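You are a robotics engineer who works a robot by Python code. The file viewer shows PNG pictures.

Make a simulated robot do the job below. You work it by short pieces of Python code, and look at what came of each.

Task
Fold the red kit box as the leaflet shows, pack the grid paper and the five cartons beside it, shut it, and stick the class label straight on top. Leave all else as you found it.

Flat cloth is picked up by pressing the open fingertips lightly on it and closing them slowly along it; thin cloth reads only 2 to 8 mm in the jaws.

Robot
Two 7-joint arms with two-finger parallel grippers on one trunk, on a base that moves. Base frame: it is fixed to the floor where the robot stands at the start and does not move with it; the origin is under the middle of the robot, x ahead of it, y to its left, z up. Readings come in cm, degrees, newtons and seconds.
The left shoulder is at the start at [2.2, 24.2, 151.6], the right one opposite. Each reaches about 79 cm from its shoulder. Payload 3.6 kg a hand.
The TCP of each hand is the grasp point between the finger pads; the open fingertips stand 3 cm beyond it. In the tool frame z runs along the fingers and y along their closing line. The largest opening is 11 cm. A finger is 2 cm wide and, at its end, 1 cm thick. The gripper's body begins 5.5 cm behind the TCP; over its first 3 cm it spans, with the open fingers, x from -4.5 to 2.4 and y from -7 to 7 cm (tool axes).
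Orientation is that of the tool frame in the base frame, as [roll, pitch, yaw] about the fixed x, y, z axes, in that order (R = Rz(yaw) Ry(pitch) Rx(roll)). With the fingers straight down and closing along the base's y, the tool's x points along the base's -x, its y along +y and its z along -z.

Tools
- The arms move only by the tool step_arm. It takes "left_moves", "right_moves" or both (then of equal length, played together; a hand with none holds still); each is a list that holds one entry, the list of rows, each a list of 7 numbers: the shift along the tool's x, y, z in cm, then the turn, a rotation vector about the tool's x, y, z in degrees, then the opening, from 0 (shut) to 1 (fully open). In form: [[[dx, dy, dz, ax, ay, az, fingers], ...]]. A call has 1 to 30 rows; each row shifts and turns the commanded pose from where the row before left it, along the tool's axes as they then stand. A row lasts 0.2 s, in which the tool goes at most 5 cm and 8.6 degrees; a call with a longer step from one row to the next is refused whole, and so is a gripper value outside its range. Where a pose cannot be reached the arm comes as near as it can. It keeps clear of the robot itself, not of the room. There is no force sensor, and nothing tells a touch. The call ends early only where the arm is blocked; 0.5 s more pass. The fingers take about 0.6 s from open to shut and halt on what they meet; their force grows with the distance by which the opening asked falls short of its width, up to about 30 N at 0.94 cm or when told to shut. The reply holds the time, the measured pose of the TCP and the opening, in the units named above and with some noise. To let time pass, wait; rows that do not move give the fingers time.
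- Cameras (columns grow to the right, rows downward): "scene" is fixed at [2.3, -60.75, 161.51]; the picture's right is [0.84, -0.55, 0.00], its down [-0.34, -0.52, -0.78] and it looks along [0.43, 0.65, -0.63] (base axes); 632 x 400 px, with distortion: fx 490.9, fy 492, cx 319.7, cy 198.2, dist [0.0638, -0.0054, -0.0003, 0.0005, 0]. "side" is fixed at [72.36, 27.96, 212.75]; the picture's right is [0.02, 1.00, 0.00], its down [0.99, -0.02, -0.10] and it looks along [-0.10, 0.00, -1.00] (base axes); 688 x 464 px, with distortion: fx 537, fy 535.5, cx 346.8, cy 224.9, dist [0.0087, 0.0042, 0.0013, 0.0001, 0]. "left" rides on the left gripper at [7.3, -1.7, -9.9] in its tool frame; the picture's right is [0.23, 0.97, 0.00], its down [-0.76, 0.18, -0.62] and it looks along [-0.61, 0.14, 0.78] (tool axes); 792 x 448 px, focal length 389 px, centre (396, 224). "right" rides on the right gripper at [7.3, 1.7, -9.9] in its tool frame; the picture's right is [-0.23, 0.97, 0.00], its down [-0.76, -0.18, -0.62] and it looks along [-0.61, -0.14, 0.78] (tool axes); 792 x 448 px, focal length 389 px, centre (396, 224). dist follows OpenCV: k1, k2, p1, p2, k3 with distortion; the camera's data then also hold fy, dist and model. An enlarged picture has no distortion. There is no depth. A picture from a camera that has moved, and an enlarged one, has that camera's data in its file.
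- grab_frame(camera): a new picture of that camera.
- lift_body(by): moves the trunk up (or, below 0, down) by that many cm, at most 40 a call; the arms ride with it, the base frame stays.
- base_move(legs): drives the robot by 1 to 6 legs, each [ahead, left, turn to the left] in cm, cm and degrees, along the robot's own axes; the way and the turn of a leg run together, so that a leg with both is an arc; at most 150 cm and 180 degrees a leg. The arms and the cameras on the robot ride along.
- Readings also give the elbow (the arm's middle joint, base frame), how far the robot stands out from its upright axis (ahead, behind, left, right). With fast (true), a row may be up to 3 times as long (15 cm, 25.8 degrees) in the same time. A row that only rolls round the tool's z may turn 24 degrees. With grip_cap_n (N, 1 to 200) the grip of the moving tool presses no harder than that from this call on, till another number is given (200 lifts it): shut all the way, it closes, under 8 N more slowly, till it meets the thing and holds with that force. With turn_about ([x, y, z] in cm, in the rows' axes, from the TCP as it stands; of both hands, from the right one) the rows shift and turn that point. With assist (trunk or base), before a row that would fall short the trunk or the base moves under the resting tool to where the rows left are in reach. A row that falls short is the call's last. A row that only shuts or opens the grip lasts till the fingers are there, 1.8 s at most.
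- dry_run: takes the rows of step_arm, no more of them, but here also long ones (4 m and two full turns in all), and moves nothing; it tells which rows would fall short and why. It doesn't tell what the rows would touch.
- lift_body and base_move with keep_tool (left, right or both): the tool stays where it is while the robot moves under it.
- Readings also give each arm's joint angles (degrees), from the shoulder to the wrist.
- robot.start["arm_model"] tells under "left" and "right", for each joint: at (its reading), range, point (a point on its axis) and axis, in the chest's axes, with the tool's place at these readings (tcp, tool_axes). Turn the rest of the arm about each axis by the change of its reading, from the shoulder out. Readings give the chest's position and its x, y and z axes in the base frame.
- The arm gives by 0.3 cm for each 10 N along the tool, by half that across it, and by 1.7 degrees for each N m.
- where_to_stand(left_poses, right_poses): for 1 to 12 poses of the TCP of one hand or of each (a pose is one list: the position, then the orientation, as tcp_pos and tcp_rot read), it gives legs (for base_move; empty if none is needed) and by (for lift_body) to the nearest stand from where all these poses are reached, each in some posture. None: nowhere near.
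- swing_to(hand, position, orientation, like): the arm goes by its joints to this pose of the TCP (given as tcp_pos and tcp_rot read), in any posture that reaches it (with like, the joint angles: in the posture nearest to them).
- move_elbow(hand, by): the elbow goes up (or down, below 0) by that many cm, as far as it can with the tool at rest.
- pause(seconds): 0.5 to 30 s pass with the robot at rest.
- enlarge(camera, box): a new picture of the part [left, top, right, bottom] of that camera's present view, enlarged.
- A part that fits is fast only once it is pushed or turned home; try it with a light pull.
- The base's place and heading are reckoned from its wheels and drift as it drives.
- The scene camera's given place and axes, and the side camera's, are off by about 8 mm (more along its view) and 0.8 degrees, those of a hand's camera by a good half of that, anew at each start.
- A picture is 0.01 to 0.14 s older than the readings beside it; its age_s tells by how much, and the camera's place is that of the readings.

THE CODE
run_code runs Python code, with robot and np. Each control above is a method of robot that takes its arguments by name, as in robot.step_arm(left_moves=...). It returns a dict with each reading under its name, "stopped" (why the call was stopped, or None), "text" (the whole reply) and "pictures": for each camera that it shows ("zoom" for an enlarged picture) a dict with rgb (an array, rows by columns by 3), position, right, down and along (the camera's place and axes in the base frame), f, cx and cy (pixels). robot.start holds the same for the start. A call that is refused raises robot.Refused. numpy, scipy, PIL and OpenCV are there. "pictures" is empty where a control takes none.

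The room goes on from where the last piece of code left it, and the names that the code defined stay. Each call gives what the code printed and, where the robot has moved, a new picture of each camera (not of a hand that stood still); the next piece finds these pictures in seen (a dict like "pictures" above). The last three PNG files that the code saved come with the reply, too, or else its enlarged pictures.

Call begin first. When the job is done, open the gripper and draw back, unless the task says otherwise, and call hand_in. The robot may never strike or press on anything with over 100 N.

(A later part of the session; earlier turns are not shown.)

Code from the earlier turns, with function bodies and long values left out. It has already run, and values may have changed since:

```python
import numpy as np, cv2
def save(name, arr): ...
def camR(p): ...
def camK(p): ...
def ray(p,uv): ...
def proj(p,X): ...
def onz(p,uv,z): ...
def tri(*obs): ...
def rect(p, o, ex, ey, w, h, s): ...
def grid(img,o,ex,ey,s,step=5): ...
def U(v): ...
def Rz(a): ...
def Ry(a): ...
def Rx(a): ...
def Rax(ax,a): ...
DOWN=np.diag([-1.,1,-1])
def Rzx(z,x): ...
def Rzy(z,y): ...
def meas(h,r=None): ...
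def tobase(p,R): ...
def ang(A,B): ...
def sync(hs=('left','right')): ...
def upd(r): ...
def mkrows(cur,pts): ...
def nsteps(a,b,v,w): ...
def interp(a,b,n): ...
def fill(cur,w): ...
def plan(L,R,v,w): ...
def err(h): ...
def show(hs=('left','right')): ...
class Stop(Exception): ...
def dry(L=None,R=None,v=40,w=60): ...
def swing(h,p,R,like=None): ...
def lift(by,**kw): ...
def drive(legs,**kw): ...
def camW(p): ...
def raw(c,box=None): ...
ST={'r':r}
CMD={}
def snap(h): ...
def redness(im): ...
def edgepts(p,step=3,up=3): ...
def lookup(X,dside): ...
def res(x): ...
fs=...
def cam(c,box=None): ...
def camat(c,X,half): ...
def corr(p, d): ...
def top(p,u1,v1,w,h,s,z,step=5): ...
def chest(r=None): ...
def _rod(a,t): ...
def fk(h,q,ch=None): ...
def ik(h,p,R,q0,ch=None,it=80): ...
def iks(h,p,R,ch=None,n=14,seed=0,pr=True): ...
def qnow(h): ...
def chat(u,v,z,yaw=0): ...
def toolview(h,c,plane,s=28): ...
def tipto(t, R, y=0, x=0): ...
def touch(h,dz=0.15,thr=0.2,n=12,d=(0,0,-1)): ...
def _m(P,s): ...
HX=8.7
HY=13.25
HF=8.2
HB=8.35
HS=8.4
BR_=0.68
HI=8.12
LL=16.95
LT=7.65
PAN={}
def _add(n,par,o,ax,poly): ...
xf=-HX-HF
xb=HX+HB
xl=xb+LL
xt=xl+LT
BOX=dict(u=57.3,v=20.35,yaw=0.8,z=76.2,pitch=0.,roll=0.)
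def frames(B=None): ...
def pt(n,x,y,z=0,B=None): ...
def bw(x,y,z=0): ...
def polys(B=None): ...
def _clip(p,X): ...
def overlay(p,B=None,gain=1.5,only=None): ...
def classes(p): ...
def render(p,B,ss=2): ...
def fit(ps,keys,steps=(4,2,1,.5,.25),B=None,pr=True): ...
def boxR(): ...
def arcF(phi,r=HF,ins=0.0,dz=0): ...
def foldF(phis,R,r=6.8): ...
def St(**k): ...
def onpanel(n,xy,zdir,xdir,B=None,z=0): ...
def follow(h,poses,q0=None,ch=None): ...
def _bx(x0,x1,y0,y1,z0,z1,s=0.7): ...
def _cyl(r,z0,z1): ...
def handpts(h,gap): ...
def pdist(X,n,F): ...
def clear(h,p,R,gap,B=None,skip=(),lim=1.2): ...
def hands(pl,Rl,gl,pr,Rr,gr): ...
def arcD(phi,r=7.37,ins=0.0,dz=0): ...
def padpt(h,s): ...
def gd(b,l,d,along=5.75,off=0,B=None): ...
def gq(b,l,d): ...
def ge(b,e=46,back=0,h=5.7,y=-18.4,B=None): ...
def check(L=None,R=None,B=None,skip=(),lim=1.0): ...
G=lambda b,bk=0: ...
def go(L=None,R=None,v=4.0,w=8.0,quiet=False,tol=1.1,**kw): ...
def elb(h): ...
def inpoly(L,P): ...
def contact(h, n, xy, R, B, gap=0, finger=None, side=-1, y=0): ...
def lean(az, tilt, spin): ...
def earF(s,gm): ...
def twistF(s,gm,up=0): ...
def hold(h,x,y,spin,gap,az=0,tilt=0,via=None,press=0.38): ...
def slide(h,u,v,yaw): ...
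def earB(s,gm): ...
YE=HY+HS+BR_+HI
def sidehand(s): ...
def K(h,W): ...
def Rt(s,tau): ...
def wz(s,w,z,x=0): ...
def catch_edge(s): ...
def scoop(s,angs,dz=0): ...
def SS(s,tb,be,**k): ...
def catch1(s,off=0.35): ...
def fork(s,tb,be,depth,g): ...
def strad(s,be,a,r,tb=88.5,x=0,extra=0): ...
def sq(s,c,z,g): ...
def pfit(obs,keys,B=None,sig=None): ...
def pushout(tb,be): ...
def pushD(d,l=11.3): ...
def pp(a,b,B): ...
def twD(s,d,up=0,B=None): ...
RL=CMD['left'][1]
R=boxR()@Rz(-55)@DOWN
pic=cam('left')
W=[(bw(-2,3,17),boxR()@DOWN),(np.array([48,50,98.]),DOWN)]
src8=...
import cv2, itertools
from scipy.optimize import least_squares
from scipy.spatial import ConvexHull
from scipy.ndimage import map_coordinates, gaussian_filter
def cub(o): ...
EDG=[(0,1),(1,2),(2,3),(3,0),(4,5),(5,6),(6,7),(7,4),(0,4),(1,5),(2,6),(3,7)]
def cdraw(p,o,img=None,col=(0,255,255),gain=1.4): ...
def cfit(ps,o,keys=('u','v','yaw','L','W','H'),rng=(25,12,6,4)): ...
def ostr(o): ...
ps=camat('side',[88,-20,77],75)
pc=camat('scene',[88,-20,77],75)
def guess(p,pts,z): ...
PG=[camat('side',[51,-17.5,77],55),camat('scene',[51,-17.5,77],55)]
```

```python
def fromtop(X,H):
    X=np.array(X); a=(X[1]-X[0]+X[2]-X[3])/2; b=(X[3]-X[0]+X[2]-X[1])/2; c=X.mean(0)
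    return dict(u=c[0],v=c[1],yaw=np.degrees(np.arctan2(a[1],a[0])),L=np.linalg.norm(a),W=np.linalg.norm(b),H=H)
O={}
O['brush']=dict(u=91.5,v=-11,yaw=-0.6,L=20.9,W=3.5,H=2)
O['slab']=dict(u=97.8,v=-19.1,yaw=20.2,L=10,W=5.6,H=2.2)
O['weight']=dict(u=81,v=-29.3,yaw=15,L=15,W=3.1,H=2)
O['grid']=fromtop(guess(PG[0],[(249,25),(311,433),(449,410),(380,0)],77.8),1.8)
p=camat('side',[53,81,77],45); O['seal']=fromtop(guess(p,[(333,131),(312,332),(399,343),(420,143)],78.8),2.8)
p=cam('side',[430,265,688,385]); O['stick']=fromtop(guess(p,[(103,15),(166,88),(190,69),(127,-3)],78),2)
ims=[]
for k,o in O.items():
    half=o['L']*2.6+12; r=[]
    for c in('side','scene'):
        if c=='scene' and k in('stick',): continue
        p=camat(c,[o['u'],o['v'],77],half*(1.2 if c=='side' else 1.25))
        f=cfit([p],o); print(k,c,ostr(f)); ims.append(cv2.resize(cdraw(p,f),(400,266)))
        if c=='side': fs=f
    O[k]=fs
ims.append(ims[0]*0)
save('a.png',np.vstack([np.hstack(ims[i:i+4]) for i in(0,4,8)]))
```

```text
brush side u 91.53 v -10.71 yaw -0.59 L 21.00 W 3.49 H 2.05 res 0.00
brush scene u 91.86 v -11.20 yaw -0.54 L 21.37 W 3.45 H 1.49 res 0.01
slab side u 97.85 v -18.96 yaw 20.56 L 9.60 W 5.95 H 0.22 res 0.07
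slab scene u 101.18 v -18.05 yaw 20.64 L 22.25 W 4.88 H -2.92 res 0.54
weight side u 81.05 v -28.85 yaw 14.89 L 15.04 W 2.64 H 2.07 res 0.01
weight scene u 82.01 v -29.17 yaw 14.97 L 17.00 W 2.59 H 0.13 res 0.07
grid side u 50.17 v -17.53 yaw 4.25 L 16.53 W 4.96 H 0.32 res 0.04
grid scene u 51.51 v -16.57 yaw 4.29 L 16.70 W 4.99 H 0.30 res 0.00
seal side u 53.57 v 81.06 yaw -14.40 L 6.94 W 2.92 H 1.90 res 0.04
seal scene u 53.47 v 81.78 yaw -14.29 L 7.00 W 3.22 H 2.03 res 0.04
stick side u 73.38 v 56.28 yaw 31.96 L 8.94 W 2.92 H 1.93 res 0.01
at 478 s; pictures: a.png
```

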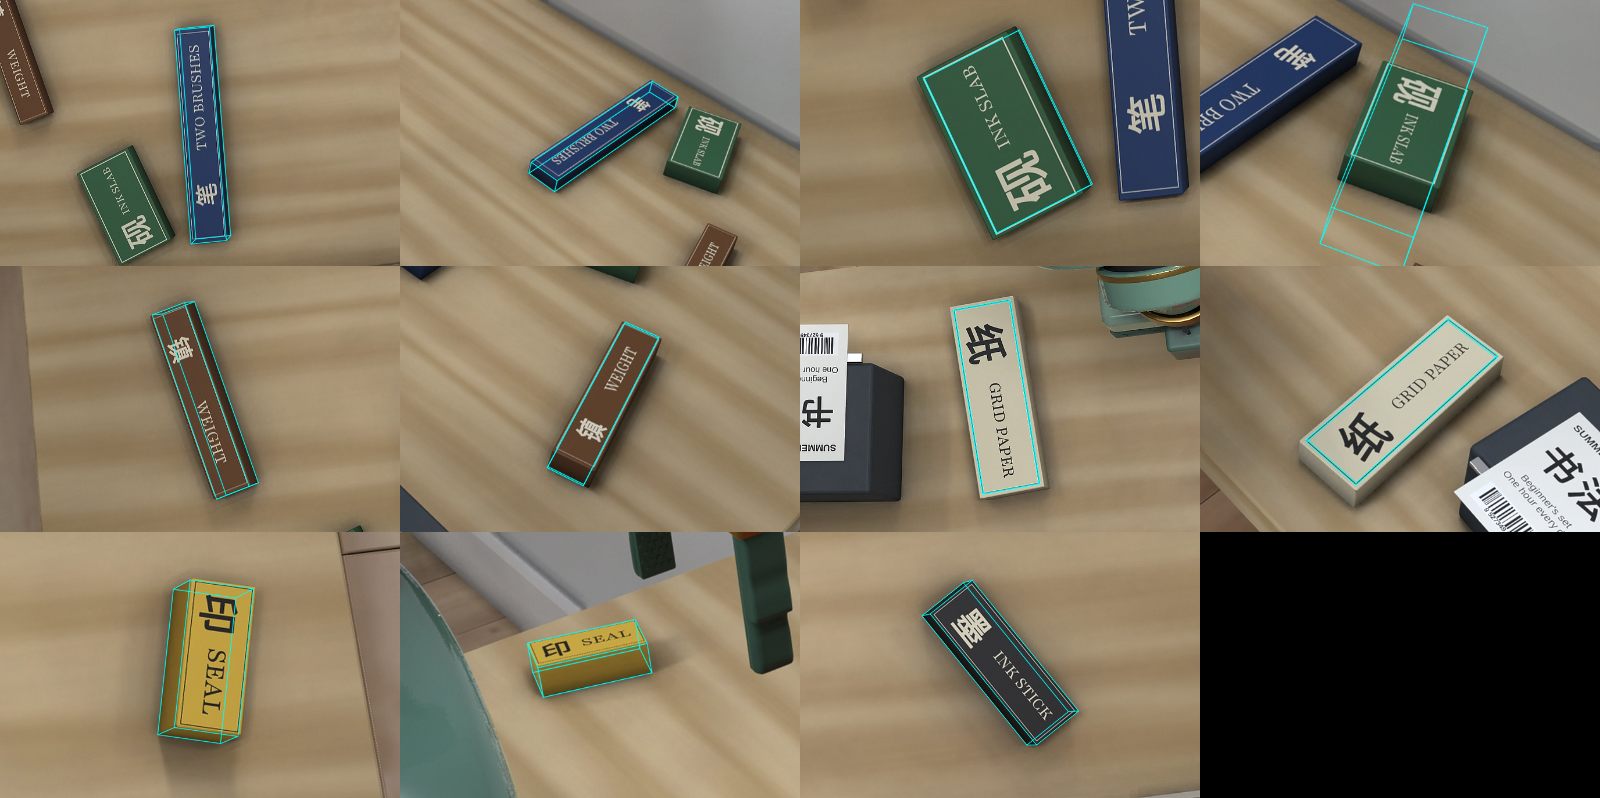

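```python
def hgt(p,top_,bot):
    b=np.ravel(onz(p,bot,76.03)); hs=np.arange(0,5,0.02)
    e=[np.linalg.norm(np.ravel(proj(p,b+[0,0,h]))-top_) for h in hs]; return round(hs[np.argmin(e)],2)
print('brush',hgt(pc,(109,143),(102,163)),hgt(pc,(155,172),(150,193)))
print('slab',hgt(pc,(345,144),(339,167)),hgt(pc,(440,175),(433,198)))
print('grid',hgt(PG[1],(97,274),(96,309)),hgt(PG[1],(506,116),(500,151)))
p=camat('side',[53,81,77],45); print('seal',hgt(p,(312,332),(289,341)),hgt(p,(333,131),(308,147)))
pw=camat('scene',[81,-29,77],50); pw2=camat('side',[81,-29,77],50); pk=camat('side',[73.4,56.3,77],40)
save('a.png',pw['rgb']); save('b.png',pw2['rgb']); save('c.png',np.clip(pk['rgb']*1.8,0,255).astype(np.uint8))
print('grid',ostr(fromtop(guess(PG[0],[(249,25),(311,433),(449,410),(380,0)],77.8),1.8)))
print('seal',ostr(fromtop(guess(p,[(333,131),(312,332),(399,343),(420,143)],78.8),2.8)))
```

```text
brush 1.7 1.72
slab 1.86 1.84
grid 2.06 2.06
seal 1.92 2.18
grid u 50.53 v -17.00 yaw 4.24 L 17.12 W 5.54 H 1.80
seal u 53.67 v 80.79 yaw -14.36 L 6.91 W 2.94 H 2.80
at 478 s; pictures: a.png, b.png, c.png
```

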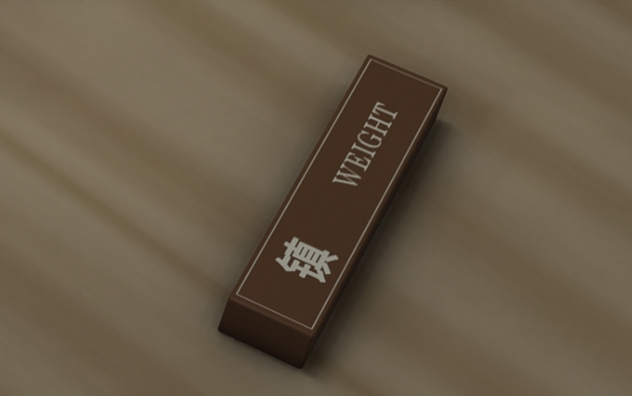

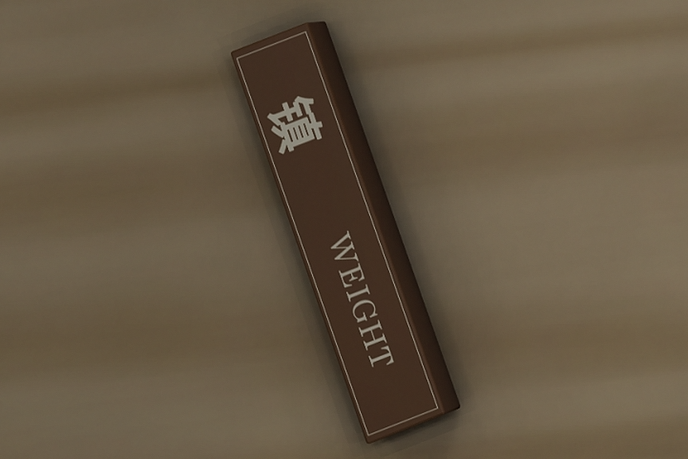

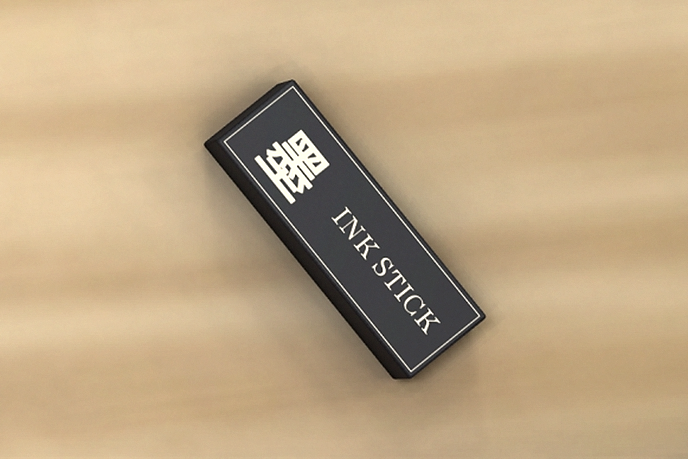

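```python
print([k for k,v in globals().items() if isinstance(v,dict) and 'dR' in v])
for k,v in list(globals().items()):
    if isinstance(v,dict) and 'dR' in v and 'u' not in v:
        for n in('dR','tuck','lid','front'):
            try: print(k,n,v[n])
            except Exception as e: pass
print(HX,HY,HF,HB,HS,BR_,HI,LL,LT,xf,xb,xl,xt,YE)
p1=camat('side',bw(0,0,8),105)
B=fit([p1],['u','v','yaw','front','back','dL','dR','sL','sR'],B=dict(BOX))
print(B)
save('a.png',p1['rgb']); save('b.png',overlay(p1,B if isinstance(B,dict) else BOX,1.5))
import subprocess; print(subprocess.run("grep -n -A14 '^def fit\\|^def pfit\\|^def go(\\|^def touch\\|^def drive\\|^def lean\\|^def swing\\|^def clear\\|^def plan' lib*.py | cut -c1-230",shell=True,capture_output=True,text=True).stdout)
```

```text
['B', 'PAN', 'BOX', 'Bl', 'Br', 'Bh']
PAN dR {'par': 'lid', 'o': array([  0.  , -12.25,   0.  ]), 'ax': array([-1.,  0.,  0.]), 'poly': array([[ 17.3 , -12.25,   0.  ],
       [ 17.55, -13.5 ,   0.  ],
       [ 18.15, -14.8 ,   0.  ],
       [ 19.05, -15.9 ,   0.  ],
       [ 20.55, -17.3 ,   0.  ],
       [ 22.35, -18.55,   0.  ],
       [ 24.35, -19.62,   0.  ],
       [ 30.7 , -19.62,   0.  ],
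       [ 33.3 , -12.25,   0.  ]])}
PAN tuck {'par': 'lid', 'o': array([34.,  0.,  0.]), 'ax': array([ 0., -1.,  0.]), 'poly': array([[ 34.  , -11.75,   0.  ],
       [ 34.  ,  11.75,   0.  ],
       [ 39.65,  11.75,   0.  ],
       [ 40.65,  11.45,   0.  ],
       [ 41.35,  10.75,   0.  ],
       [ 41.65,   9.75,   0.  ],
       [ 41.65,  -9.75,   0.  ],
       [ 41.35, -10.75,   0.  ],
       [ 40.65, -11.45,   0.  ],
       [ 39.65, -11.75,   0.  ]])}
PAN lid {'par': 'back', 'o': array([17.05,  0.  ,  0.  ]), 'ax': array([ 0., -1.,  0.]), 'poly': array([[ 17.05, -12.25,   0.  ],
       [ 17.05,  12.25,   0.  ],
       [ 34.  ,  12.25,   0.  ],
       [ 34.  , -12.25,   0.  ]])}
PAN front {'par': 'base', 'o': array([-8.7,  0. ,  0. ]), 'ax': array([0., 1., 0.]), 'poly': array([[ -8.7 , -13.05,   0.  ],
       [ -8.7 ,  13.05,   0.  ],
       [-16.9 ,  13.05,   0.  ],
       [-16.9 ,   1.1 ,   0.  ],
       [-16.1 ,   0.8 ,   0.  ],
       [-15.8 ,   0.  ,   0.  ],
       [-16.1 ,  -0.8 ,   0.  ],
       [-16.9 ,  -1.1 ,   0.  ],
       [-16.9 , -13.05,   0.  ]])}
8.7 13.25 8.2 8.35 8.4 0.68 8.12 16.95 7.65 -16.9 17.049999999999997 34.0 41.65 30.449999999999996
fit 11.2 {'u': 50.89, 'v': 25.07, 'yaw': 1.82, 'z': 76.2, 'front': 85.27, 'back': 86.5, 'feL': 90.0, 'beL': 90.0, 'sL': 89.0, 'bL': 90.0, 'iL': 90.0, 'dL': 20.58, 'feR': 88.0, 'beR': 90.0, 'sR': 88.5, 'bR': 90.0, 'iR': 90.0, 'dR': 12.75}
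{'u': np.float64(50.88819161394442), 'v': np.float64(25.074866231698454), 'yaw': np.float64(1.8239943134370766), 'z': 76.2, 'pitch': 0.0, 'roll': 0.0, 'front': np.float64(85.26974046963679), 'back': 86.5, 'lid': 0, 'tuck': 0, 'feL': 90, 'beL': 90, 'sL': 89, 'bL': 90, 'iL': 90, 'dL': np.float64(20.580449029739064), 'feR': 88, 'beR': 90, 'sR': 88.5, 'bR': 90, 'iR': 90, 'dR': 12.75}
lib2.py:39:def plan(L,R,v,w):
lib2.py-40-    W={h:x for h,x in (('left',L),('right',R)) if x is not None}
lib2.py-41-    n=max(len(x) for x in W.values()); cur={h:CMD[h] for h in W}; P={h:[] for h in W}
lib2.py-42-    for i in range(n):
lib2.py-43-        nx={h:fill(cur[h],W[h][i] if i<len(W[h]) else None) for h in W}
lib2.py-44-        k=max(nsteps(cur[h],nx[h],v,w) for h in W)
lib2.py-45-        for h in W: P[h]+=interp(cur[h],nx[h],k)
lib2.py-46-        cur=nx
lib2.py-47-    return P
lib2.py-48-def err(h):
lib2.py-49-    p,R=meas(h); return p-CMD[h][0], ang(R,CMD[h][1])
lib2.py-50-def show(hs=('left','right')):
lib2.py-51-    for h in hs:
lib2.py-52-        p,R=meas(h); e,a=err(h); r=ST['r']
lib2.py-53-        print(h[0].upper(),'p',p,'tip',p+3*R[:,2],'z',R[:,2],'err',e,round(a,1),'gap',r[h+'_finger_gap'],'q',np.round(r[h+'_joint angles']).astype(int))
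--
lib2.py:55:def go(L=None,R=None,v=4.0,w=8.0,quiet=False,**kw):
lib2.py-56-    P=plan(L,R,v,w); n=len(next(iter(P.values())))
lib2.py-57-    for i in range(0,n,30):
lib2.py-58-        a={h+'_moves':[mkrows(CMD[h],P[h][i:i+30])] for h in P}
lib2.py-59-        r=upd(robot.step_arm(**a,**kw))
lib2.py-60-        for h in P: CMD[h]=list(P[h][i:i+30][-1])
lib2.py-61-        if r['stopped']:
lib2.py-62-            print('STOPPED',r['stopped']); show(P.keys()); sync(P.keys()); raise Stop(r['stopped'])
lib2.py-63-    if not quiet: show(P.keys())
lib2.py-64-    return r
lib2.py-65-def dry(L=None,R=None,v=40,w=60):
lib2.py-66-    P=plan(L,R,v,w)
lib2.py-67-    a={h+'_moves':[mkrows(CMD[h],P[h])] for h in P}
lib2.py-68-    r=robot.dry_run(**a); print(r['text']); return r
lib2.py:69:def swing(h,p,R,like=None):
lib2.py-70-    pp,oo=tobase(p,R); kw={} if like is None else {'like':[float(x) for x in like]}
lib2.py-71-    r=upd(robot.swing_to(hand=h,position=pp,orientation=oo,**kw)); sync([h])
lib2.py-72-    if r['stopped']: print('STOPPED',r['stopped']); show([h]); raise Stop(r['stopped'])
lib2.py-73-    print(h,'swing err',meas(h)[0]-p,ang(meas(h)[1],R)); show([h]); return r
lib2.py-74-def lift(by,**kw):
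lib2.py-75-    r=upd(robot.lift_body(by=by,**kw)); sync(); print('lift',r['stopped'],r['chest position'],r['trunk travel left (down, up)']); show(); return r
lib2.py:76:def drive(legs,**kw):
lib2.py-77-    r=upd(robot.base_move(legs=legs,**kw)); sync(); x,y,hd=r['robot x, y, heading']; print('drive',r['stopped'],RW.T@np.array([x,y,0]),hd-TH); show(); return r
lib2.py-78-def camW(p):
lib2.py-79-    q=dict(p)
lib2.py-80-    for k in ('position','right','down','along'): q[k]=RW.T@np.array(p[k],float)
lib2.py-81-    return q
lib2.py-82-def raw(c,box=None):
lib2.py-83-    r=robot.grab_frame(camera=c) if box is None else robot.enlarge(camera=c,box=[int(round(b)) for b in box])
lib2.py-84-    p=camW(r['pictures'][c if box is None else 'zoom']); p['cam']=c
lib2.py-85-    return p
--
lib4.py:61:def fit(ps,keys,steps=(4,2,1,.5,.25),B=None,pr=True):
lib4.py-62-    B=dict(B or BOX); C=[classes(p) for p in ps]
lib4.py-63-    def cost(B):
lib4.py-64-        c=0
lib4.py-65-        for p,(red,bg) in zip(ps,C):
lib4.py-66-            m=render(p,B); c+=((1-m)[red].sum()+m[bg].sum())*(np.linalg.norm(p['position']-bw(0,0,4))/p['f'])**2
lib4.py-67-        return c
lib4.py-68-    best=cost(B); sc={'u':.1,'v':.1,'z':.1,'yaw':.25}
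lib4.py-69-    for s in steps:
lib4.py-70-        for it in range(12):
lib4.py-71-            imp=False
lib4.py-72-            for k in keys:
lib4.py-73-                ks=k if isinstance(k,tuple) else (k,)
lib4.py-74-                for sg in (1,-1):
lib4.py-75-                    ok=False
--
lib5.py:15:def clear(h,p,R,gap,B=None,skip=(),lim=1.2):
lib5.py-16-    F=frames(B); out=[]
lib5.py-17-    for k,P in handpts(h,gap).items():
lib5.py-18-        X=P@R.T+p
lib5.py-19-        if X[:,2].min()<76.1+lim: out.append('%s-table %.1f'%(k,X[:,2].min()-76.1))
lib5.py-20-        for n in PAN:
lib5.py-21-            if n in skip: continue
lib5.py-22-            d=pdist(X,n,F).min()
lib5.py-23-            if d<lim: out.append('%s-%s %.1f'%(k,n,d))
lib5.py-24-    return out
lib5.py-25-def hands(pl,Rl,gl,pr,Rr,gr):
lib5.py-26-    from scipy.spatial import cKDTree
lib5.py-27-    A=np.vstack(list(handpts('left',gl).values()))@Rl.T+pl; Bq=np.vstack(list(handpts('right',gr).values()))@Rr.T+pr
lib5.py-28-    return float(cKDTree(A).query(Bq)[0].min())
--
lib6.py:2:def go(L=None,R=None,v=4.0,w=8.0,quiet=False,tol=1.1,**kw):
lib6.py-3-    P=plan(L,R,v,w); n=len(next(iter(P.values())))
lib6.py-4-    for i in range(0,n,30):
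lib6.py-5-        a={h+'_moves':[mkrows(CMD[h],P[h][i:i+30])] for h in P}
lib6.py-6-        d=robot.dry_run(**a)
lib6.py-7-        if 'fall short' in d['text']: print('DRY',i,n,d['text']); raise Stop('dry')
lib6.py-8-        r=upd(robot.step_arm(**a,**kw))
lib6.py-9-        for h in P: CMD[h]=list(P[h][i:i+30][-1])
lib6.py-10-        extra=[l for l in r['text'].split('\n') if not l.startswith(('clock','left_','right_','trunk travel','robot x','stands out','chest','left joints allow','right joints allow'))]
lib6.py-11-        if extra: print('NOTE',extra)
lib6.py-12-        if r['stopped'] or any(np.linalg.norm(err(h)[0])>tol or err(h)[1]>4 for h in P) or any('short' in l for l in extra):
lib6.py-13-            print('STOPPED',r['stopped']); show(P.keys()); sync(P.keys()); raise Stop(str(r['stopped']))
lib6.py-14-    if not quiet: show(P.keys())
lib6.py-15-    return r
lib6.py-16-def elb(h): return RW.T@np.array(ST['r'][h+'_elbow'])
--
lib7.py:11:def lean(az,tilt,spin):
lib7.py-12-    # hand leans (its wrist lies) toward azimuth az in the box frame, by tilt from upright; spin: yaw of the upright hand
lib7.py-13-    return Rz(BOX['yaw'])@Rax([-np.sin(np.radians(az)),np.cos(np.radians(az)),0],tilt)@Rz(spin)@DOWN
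at 478 s; pictures: a.png, b.png
```

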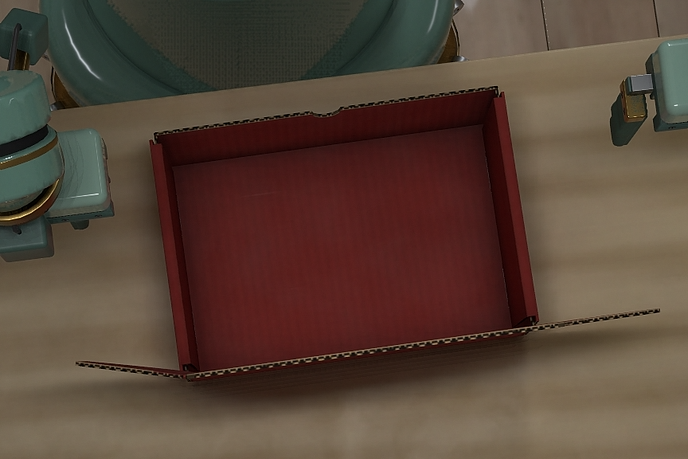

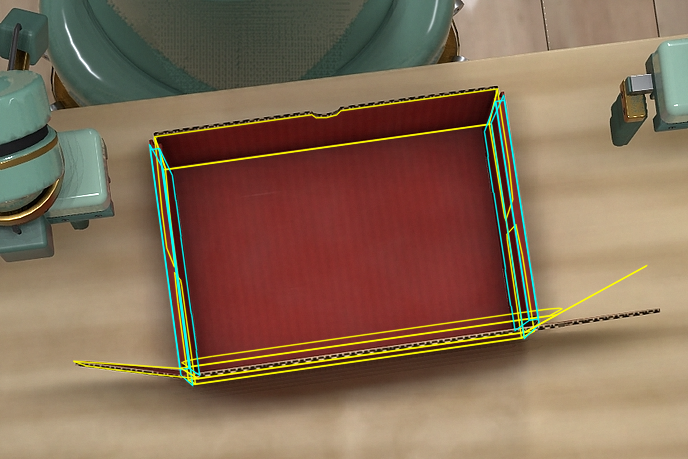

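```python
print(subprocess.run("grep -h -A12 '^def pfit\\|^def touch\\|^def handpts\\|^def camat\\|^def bw\\|^def pt(' lib*.py | cut -c1-260",shell=True,capture_output=True,text=True).stdout)
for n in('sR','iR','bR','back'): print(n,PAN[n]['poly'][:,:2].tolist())
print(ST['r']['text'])
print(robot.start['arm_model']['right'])
pa=camat('side',bw(-5,-10,4),30); pb=camat('side',bw(-5,10,4),30)
pcx=camat('side',bw(8,-12,10),36); pd_=camat('side',bw(8,12,10),36)
g=lambda p: np.clip(p['rgb']*1.7,0,255).astype(np.uint8)
save('a.png',np.vstack([np.hstack([g(pa),g(pb)]),np.hstack([g(pcx),g(pd_)])]))
save('b.png',np.vstack([np.hstack([overlay(pa,BOX,1.7),overlay(pb,BOX,1.7)]),np.hstack([overlay(pcx,BOX,1.7),overlay(pd_,BOX,1.7)])]))
```

```text
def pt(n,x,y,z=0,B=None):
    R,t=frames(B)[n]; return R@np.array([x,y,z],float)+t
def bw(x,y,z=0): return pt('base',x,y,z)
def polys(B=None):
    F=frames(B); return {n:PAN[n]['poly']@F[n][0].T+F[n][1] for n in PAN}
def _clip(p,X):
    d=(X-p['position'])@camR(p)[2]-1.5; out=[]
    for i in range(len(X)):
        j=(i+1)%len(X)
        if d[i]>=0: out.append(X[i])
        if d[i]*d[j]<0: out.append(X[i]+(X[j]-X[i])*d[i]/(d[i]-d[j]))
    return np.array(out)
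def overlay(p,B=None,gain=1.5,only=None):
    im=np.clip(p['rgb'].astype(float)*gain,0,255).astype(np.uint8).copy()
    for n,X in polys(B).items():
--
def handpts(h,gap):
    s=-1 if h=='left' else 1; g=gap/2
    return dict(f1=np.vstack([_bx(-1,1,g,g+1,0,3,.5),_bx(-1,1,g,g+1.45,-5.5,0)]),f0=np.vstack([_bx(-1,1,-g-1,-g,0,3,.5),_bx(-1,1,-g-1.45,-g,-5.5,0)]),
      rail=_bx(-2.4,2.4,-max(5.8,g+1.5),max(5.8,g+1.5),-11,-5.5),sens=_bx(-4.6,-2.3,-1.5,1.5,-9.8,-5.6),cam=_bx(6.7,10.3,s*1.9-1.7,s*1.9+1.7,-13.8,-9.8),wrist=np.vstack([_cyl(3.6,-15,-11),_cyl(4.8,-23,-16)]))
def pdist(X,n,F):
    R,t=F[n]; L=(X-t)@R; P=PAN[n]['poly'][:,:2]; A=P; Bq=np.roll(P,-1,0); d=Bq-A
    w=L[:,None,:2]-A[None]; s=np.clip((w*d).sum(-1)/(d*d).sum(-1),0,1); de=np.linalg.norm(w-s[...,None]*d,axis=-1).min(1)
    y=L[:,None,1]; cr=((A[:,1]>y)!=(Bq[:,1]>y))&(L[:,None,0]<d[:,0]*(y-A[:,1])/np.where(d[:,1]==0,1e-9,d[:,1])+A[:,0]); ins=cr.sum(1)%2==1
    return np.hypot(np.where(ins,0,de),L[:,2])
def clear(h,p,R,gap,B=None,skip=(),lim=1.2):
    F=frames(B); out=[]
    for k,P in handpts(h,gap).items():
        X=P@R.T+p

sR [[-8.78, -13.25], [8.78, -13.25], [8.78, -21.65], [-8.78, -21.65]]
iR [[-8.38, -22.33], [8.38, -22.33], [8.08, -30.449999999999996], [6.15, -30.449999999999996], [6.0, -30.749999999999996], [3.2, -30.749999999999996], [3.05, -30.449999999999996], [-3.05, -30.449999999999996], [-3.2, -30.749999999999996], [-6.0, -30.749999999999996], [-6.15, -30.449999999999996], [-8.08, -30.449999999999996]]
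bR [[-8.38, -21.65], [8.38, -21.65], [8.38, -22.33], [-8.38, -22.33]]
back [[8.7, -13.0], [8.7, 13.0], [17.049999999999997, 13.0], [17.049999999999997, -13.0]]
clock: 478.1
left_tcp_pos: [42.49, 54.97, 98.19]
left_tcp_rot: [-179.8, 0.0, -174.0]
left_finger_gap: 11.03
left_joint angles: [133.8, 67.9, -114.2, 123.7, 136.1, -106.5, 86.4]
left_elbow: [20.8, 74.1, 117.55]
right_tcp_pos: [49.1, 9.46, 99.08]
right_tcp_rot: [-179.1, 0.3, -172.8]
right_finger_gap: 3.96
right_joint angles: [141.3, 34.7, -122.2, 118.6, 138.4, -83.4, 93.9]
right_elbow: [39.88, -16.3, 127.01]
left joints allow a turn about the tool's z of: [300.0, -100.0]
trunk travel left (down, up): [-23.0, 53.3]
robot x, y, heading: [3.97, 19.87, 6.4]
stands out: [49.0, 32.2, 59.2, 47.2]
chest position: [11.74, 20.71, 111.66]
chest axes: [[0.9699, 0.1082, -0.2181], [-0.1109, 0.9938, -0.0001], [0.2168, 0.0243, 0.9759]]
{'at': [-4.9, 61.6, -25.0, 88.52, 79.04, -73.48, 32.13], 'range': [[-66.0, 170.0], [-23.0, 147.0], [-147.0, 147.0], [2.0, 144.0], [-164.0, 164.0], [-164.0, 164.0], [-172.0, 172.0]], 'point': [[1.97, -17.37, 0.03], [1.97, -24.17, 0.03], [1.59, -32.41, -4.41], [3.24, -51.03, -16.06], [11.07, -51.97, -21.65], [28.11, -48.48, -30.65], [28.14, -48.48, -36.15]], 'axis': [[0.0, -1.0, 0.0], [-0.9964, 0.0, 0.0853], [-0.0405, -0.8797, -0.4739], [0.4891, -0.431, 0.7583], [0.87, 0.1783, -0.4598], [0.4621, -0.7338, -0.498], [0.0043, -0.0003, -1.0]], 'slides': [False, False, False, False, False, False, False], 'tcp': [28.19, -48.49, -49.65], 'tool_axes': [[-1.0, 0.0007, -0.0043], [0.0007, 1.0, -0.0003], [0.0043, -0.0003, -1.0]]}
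at 478 s; pictures: a.png, b.png
```

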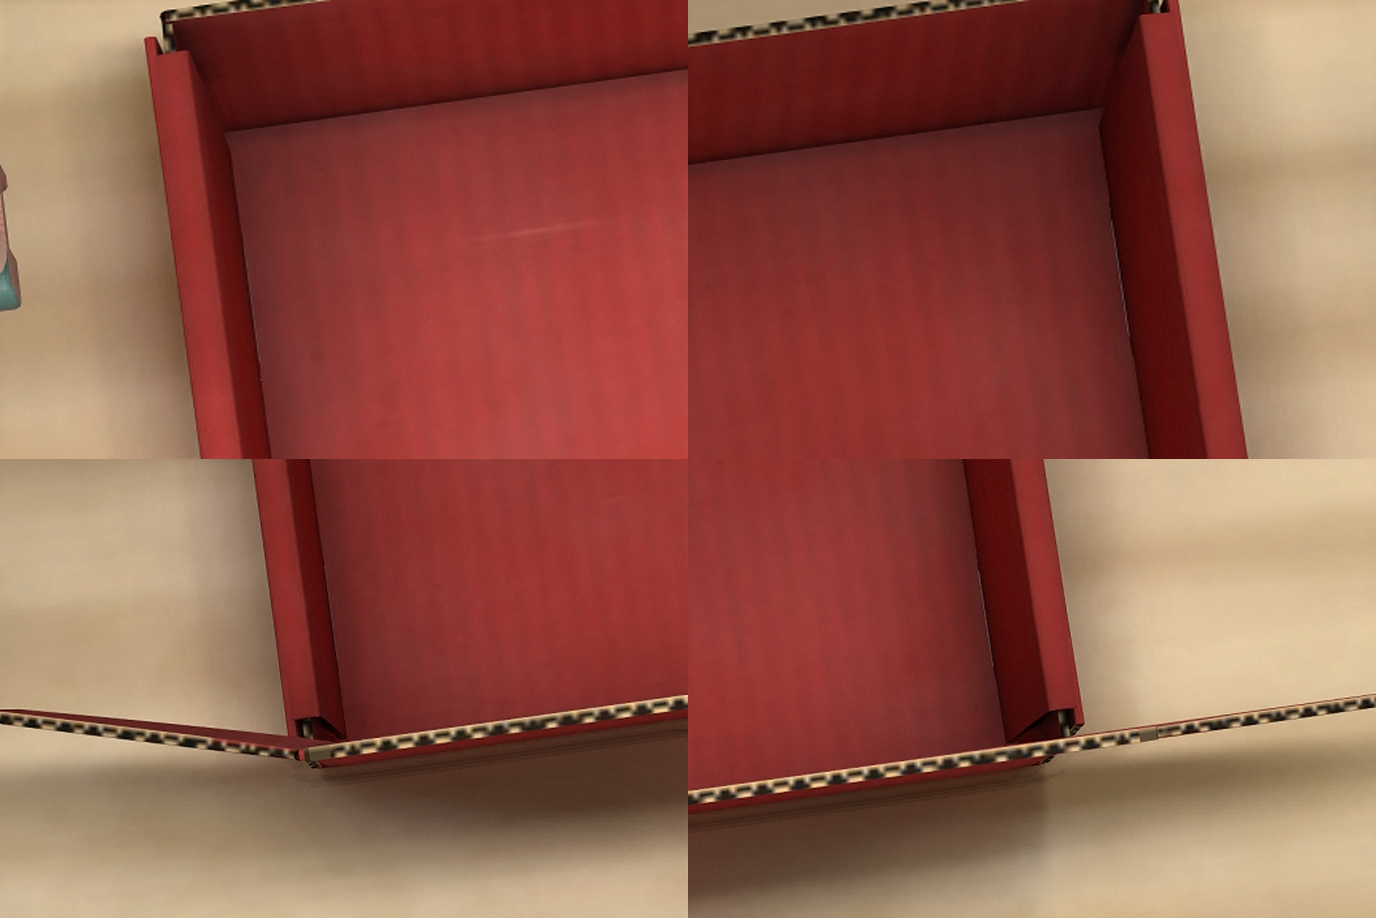

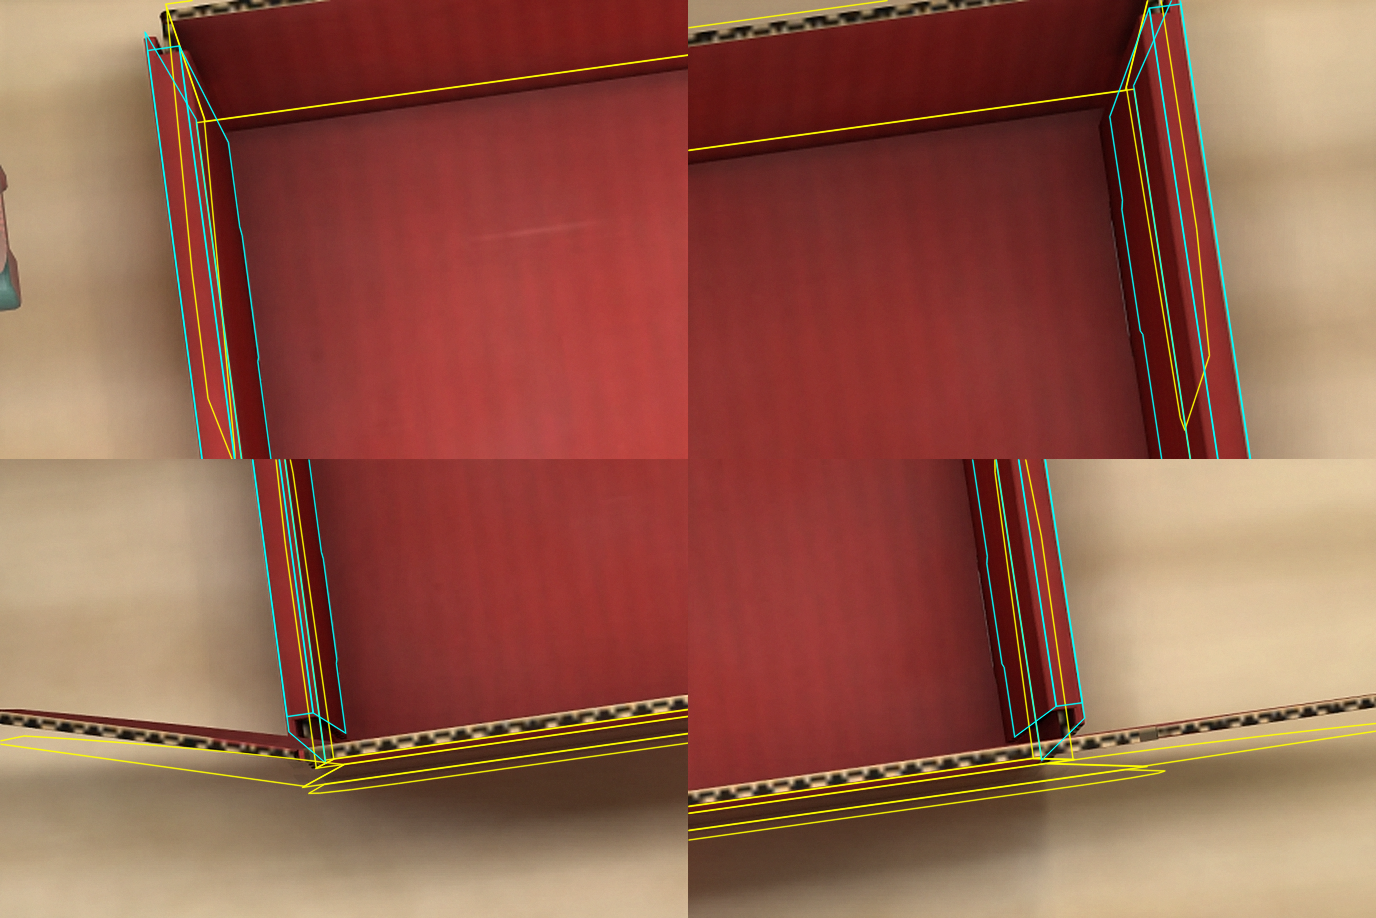

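```python
BOX.update(u=50.68,v=25.07,yaw=1.75,back=84.8,front=86.5,dR=15,dL=2,sR=88,sL=89)
O['grid']=dict(u=50.55,v=-17.0,yaw=4.25,L=17,W=5.5,H=2.0)
O['brush']=dict(u=91.5,v=-10.75,yaw=-0.6,L=21,W=3.5,H=1.7)
O['slab']=fromtop(guess(pc,[(345,144),(385,54),(476,83),(440,175)],77.88),1.85); O['slab'].update(u=97.85,v=-19.0,yaw=20.5,L=10,W=5.6)
O['weight']=fromtop(guess(pw2,[(232,52),(366,442),(442,414),(309,23)],77.85),1.8)
O['seal']=fromtop(guess(camat('side',[53,81,77],45),[(333,131),(312,332),(399,343),(420,143)],78.03),2.0)
O['stick']=fromtop(guess(pk,[(217,141),(411,377),(486,317),(293,80)],77.7),1.7)
for k in O: print(k,ostr(O[k]))
print('weight H',hgt(pw,(231,299),(219,330)),hgt(pw,(314,337),(302,368)),'stick H',hgt(pk,(411,377),(396,379)))
o=O['grid']; Rg=Rz(o['yaw'])@DOWN
go(R=[(np.array([o['u'],o['v'],99.]),Rg,8/11),(np.array([o['u'],o['v'],88.]),Rg)],v=4)
p=cam('right'); save('a.png',cdraw(p,o))
```

```text
brush u 91.50 v -10.75 yaw -0.60 L 21.00 W 3.50 H 1.70
slab u 97.85 v -19.00 yaw 20.50 L 10.00 W 5.60 H 1.85
weight u 81.06 v -28.97 yaw 14.50 L 14.90 W 2.91 H 1.80
grid u 50.55 v -17.00 yaw 4.25 L 17.00 W 5.50 H 2.00
seal u 53.55 v 81.13 yaw -14.36 L 6.95 W 2.96 H 2.00
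stick u 73.37 v 56.36 yaw 32.22 L 8.92 W 2.89 H 1.70
weight H 1.68 1.66 stick H 1.66
R p [ 50.42 -17.03  87.92] tip [ 50.43 -17.06  84.92] z [ 0.   -0.01 -1.  ] err [-0.13 -0.03 -0.08] 0.7 gap 7.95 q [ 124   72 -123  116  116  -91   66]
at 480 s; pictures: scene, right, side, a.png
```

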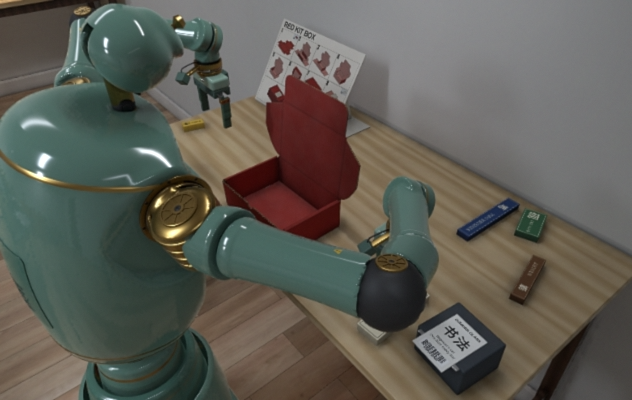

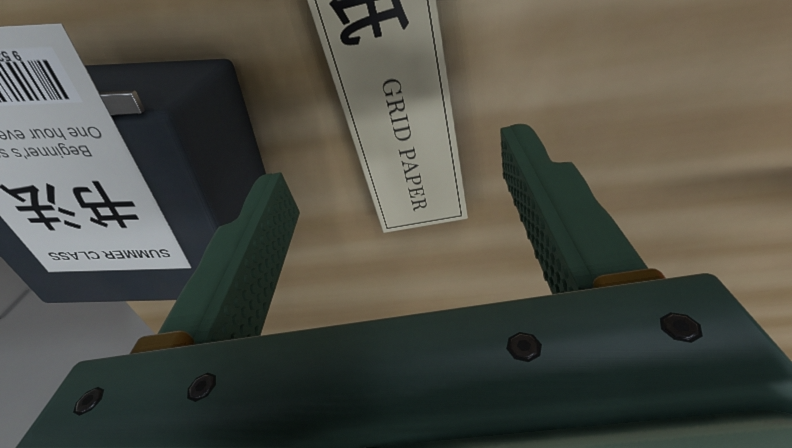

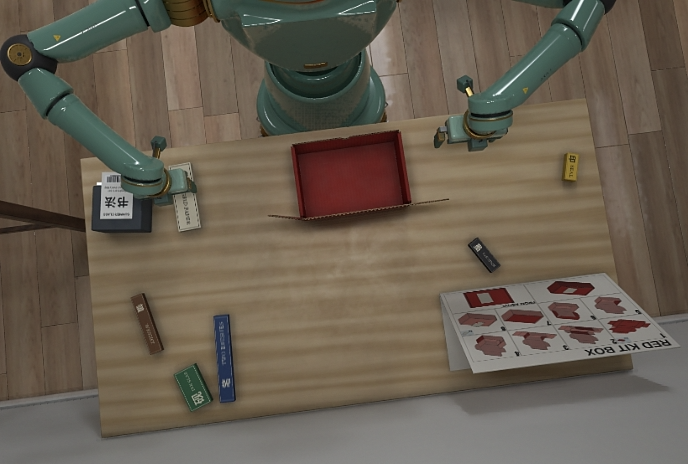

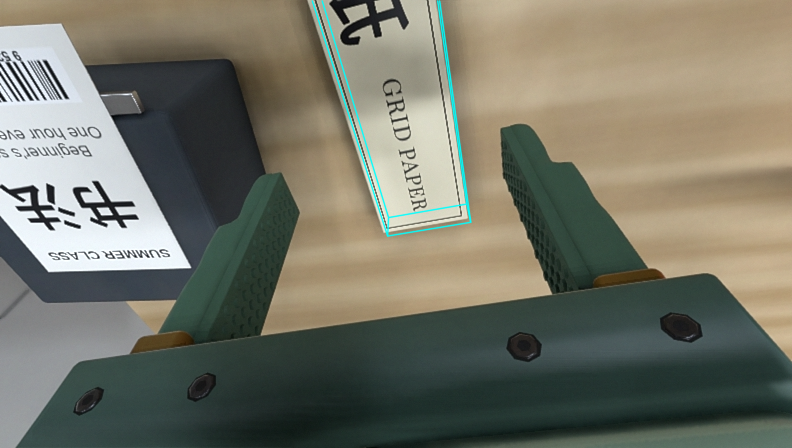

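```python
pLab0=p
X=guess(p,[(384,232),(467,218)],78.03); print(X, X.mean(0)-Rz(4.25)@[8.5,0,0])
c=X.mean(0)-Rz(4.25)@[8.5,0,0]; o.update(u=(c[0]+o['u'])/2,v=c[1])
TIP=0.5
def K(h,W): return {h[0].upper():W}
def pick(h,o,along=0,R=None,tip=0.5,cap=20,op=2.2,up=12,width=None,ztab=76.03):
    R=Rz(o['yaw'])@DOWN if R is None else R; w=width or o['W']
    t=np.array([o['u'],o['v'],ztab+tip])+Rz(o['yaw'])@[along,0,0]
    t=t+[0,0,abs(R[2,0])*1.0]
    P=tipto(t,R); g=min(1,(w+op)/11)
    go(**K(h,[(P+[0,0,3.5],R,g)]),v=2.5,quiet=True); go(**K(h,[(P,R,g)]),v=0.8,quiet=True)
    e=err(h)[0]
    if np.linalg.norm(e)>0.2: go(**K(h,[(P-e*0.8,R,g)]),v=0.5,quiet=True)
    go(**K(h,[(None,None,(w+0.3)/11)]),quiet=True,grip_cap_n=cap); go(**K(h,[(None,None,0)]))
    pm,Rm=meas(h); c=np.array([o['u'],o['v'],ztab]); rel=Rm.T@(c-pm); rel[1]=0
    o['rel']=rel; print('rel',rel)
    go(**K(h,[(P+[0,0,1.5],R)]),v=0.7,quiet=True)
    if up>1.5: go(**K(h,[(P+[0,0,up],R)]),v=2.5)
pick('right',o,up=14)
```

```text
[[ 58.89 -19.27  78.03]
 [ 58.48 -13.82  78.03]] [ 50.21 -17.18  78.03]
R p [ 50.38 -17.25  79.51] tip [ 50.39 -17.3   76.51] z [ 0.   -0.02 -1.  ] err [-0.04 -0.29 -0.18] 1.0 gap 5.49 q [ 110   69 -124  112  103  -76   62]
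rel [0.   0.   3.48]
R p [ 50.14 -17.25  93.54] tip [ 50.15 -17.29  90.54] z [ 0.   -0.02 -1.  ] err [-0.24 -0.07  0.01] 1.0 gap 5.49 q [ 128   74 -117  117  126 -103   70]
at 487 s; pictures: scene, right, side
```

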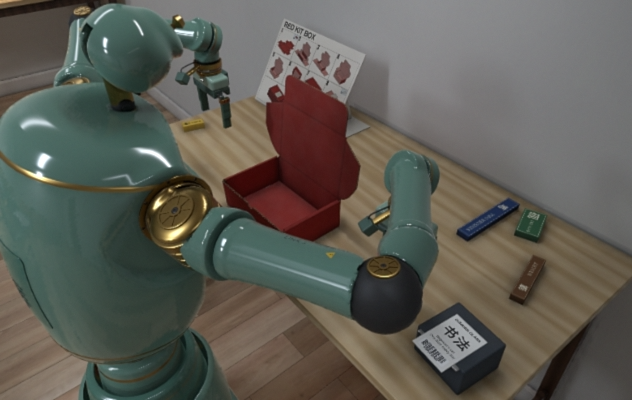

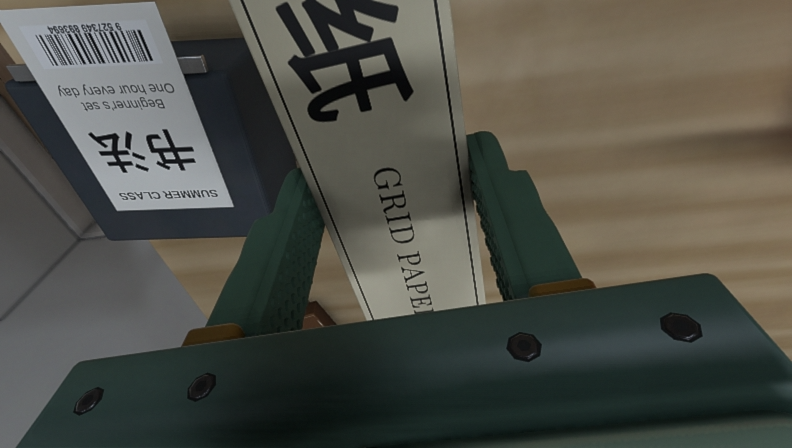

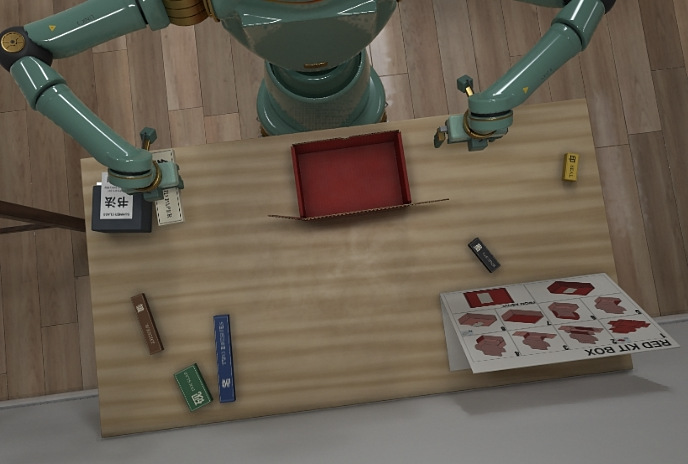

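```python
R90=boxR()@Rz(90)@DOWN
FL=76.28   # floor of the box
def bxy(x,y,z): p=bw(x,y,0); p[2]=z; return p
W=[(np.array([48,-8,95.]),R90),(bxy(-1,3.2,95),R90),(bxy(2.3,3.2,90.),R90)]
check(R=W+[(bxy(2.3,3.2,FL+3.5),R90)],lim=1.6)
go(R=W,v=3.5)
pic=camat('side',bw(0,0,4),80)
pm,Rm=meas('right'); c=pm+Rm@o['rel']; oh=dict(o,u=c[0],v=c[1],z=c[2],yaw=91.75)
save('a.png',cdraw(pic,oh,overlay(pic,BOX,1.5),col=(0,255,0)))
```

```text
n 51 hands 10.0 {'r:rail-lid': (1.4, 50), 'r:f1-table': (0.7, 50), 'r:f1-base': (0.6, 50), 'r:f0-table': (0.7, 50), 'r:f0-base': (0.6, 50), 'r:rail-back': (1.6, 50)}
R p [53.06 28.33 89.41] tip [53.1  28.28 86.41] z [ 0.01 -0.02 -1.  ] err [ 0.18 -0.01 -0.59] 1.3 gap 5.49 q [ 111   -5 -105   80  128  -92   19]
at 492 s; pictures: scene, right, side, a.png
```

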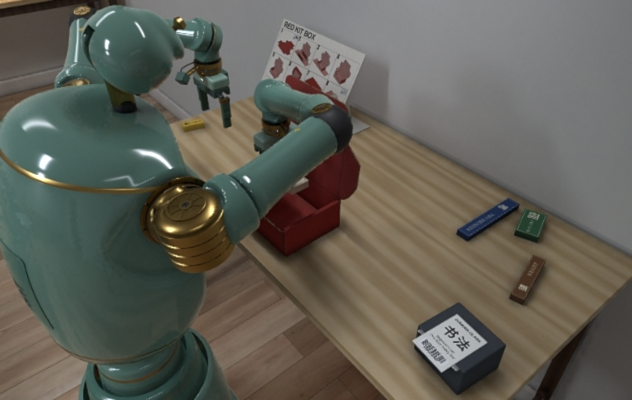

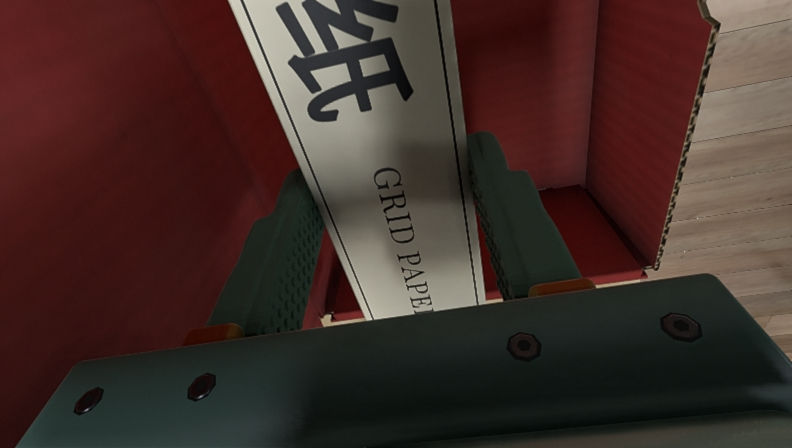

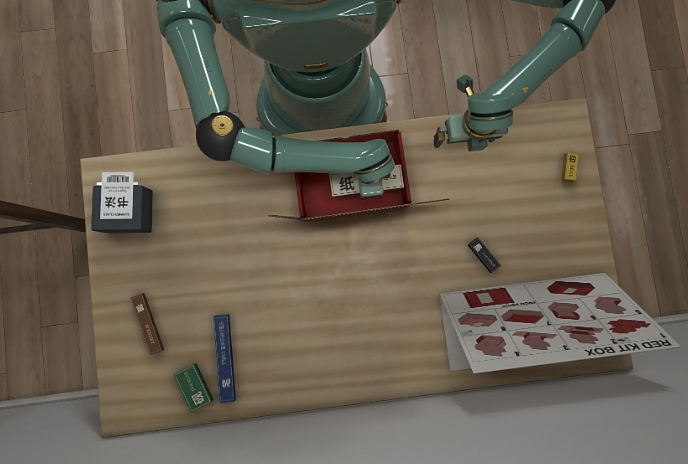

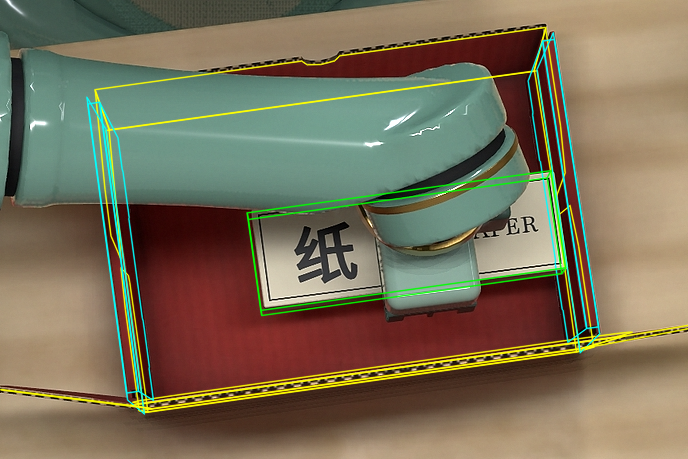

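```python
def lower(h,zt,xy=None,extra=0.08):
    # bring the measured TCP down to height zt
    P=CMD[h][0].copy(); e=err(h)[0]
    if xy is not None: P[:2]=np.array(xy[:2])
    P[2]=zt+1.2-e[2]; go(**K(h,[(P,None)]),v=1.5,quiet=True)
    for i in range(4):
        m=meas(h)[0]; P=CMD[h][0].copy()
        if xy is not None and i==0: P[:2]+=0.8*(np.array(xy[:2])-m[:2])
        d=m[2]-zt
        if d<0.06 and i>0: break
        P[2]-=min(d+extra,1.3) if i==0 else min(d+extra,0.2)
        go(**K(h,[(P,None)]),v=0.4,quiet=True)
    print('lowered to',meas(h)[0],'aim',zt,'err',err(h)[0])
def release(h,w,op=0.7,up=11):
    P=CMD[h][0].copy()
    go(**K(h,[(P,None,(w-0.1)/11),(P,None,(w+op)/11),(P,None,(w+op)/11)]),quiet=True)
    go(**K(h,[(P+[0,0,2.5],None)]),v=0.7,quiet=True)
    if up>2.5: go(**K(h,[(P+[0,0,up],None)]),v=2.5)
lower('right',FL+3.48,xy=bxy(2.3,3.2,0))
release('right',5.5,op=1.2)
```

```text
lowered to [53.02 28.29 79.88] aim 79.76 err [ 0.13 -0.23 -0.02]
R p [52.81 28.43 90.19] tip [52.81 28.39 87.19] z [ 0.   -0.01 -1.  ] err [-0.08 -0.09 -0.71] 0.8 gap 6.68 q [ 111   -5 -103   80  129  -94   20]
at 500 s; pictures: scene, right, side
```

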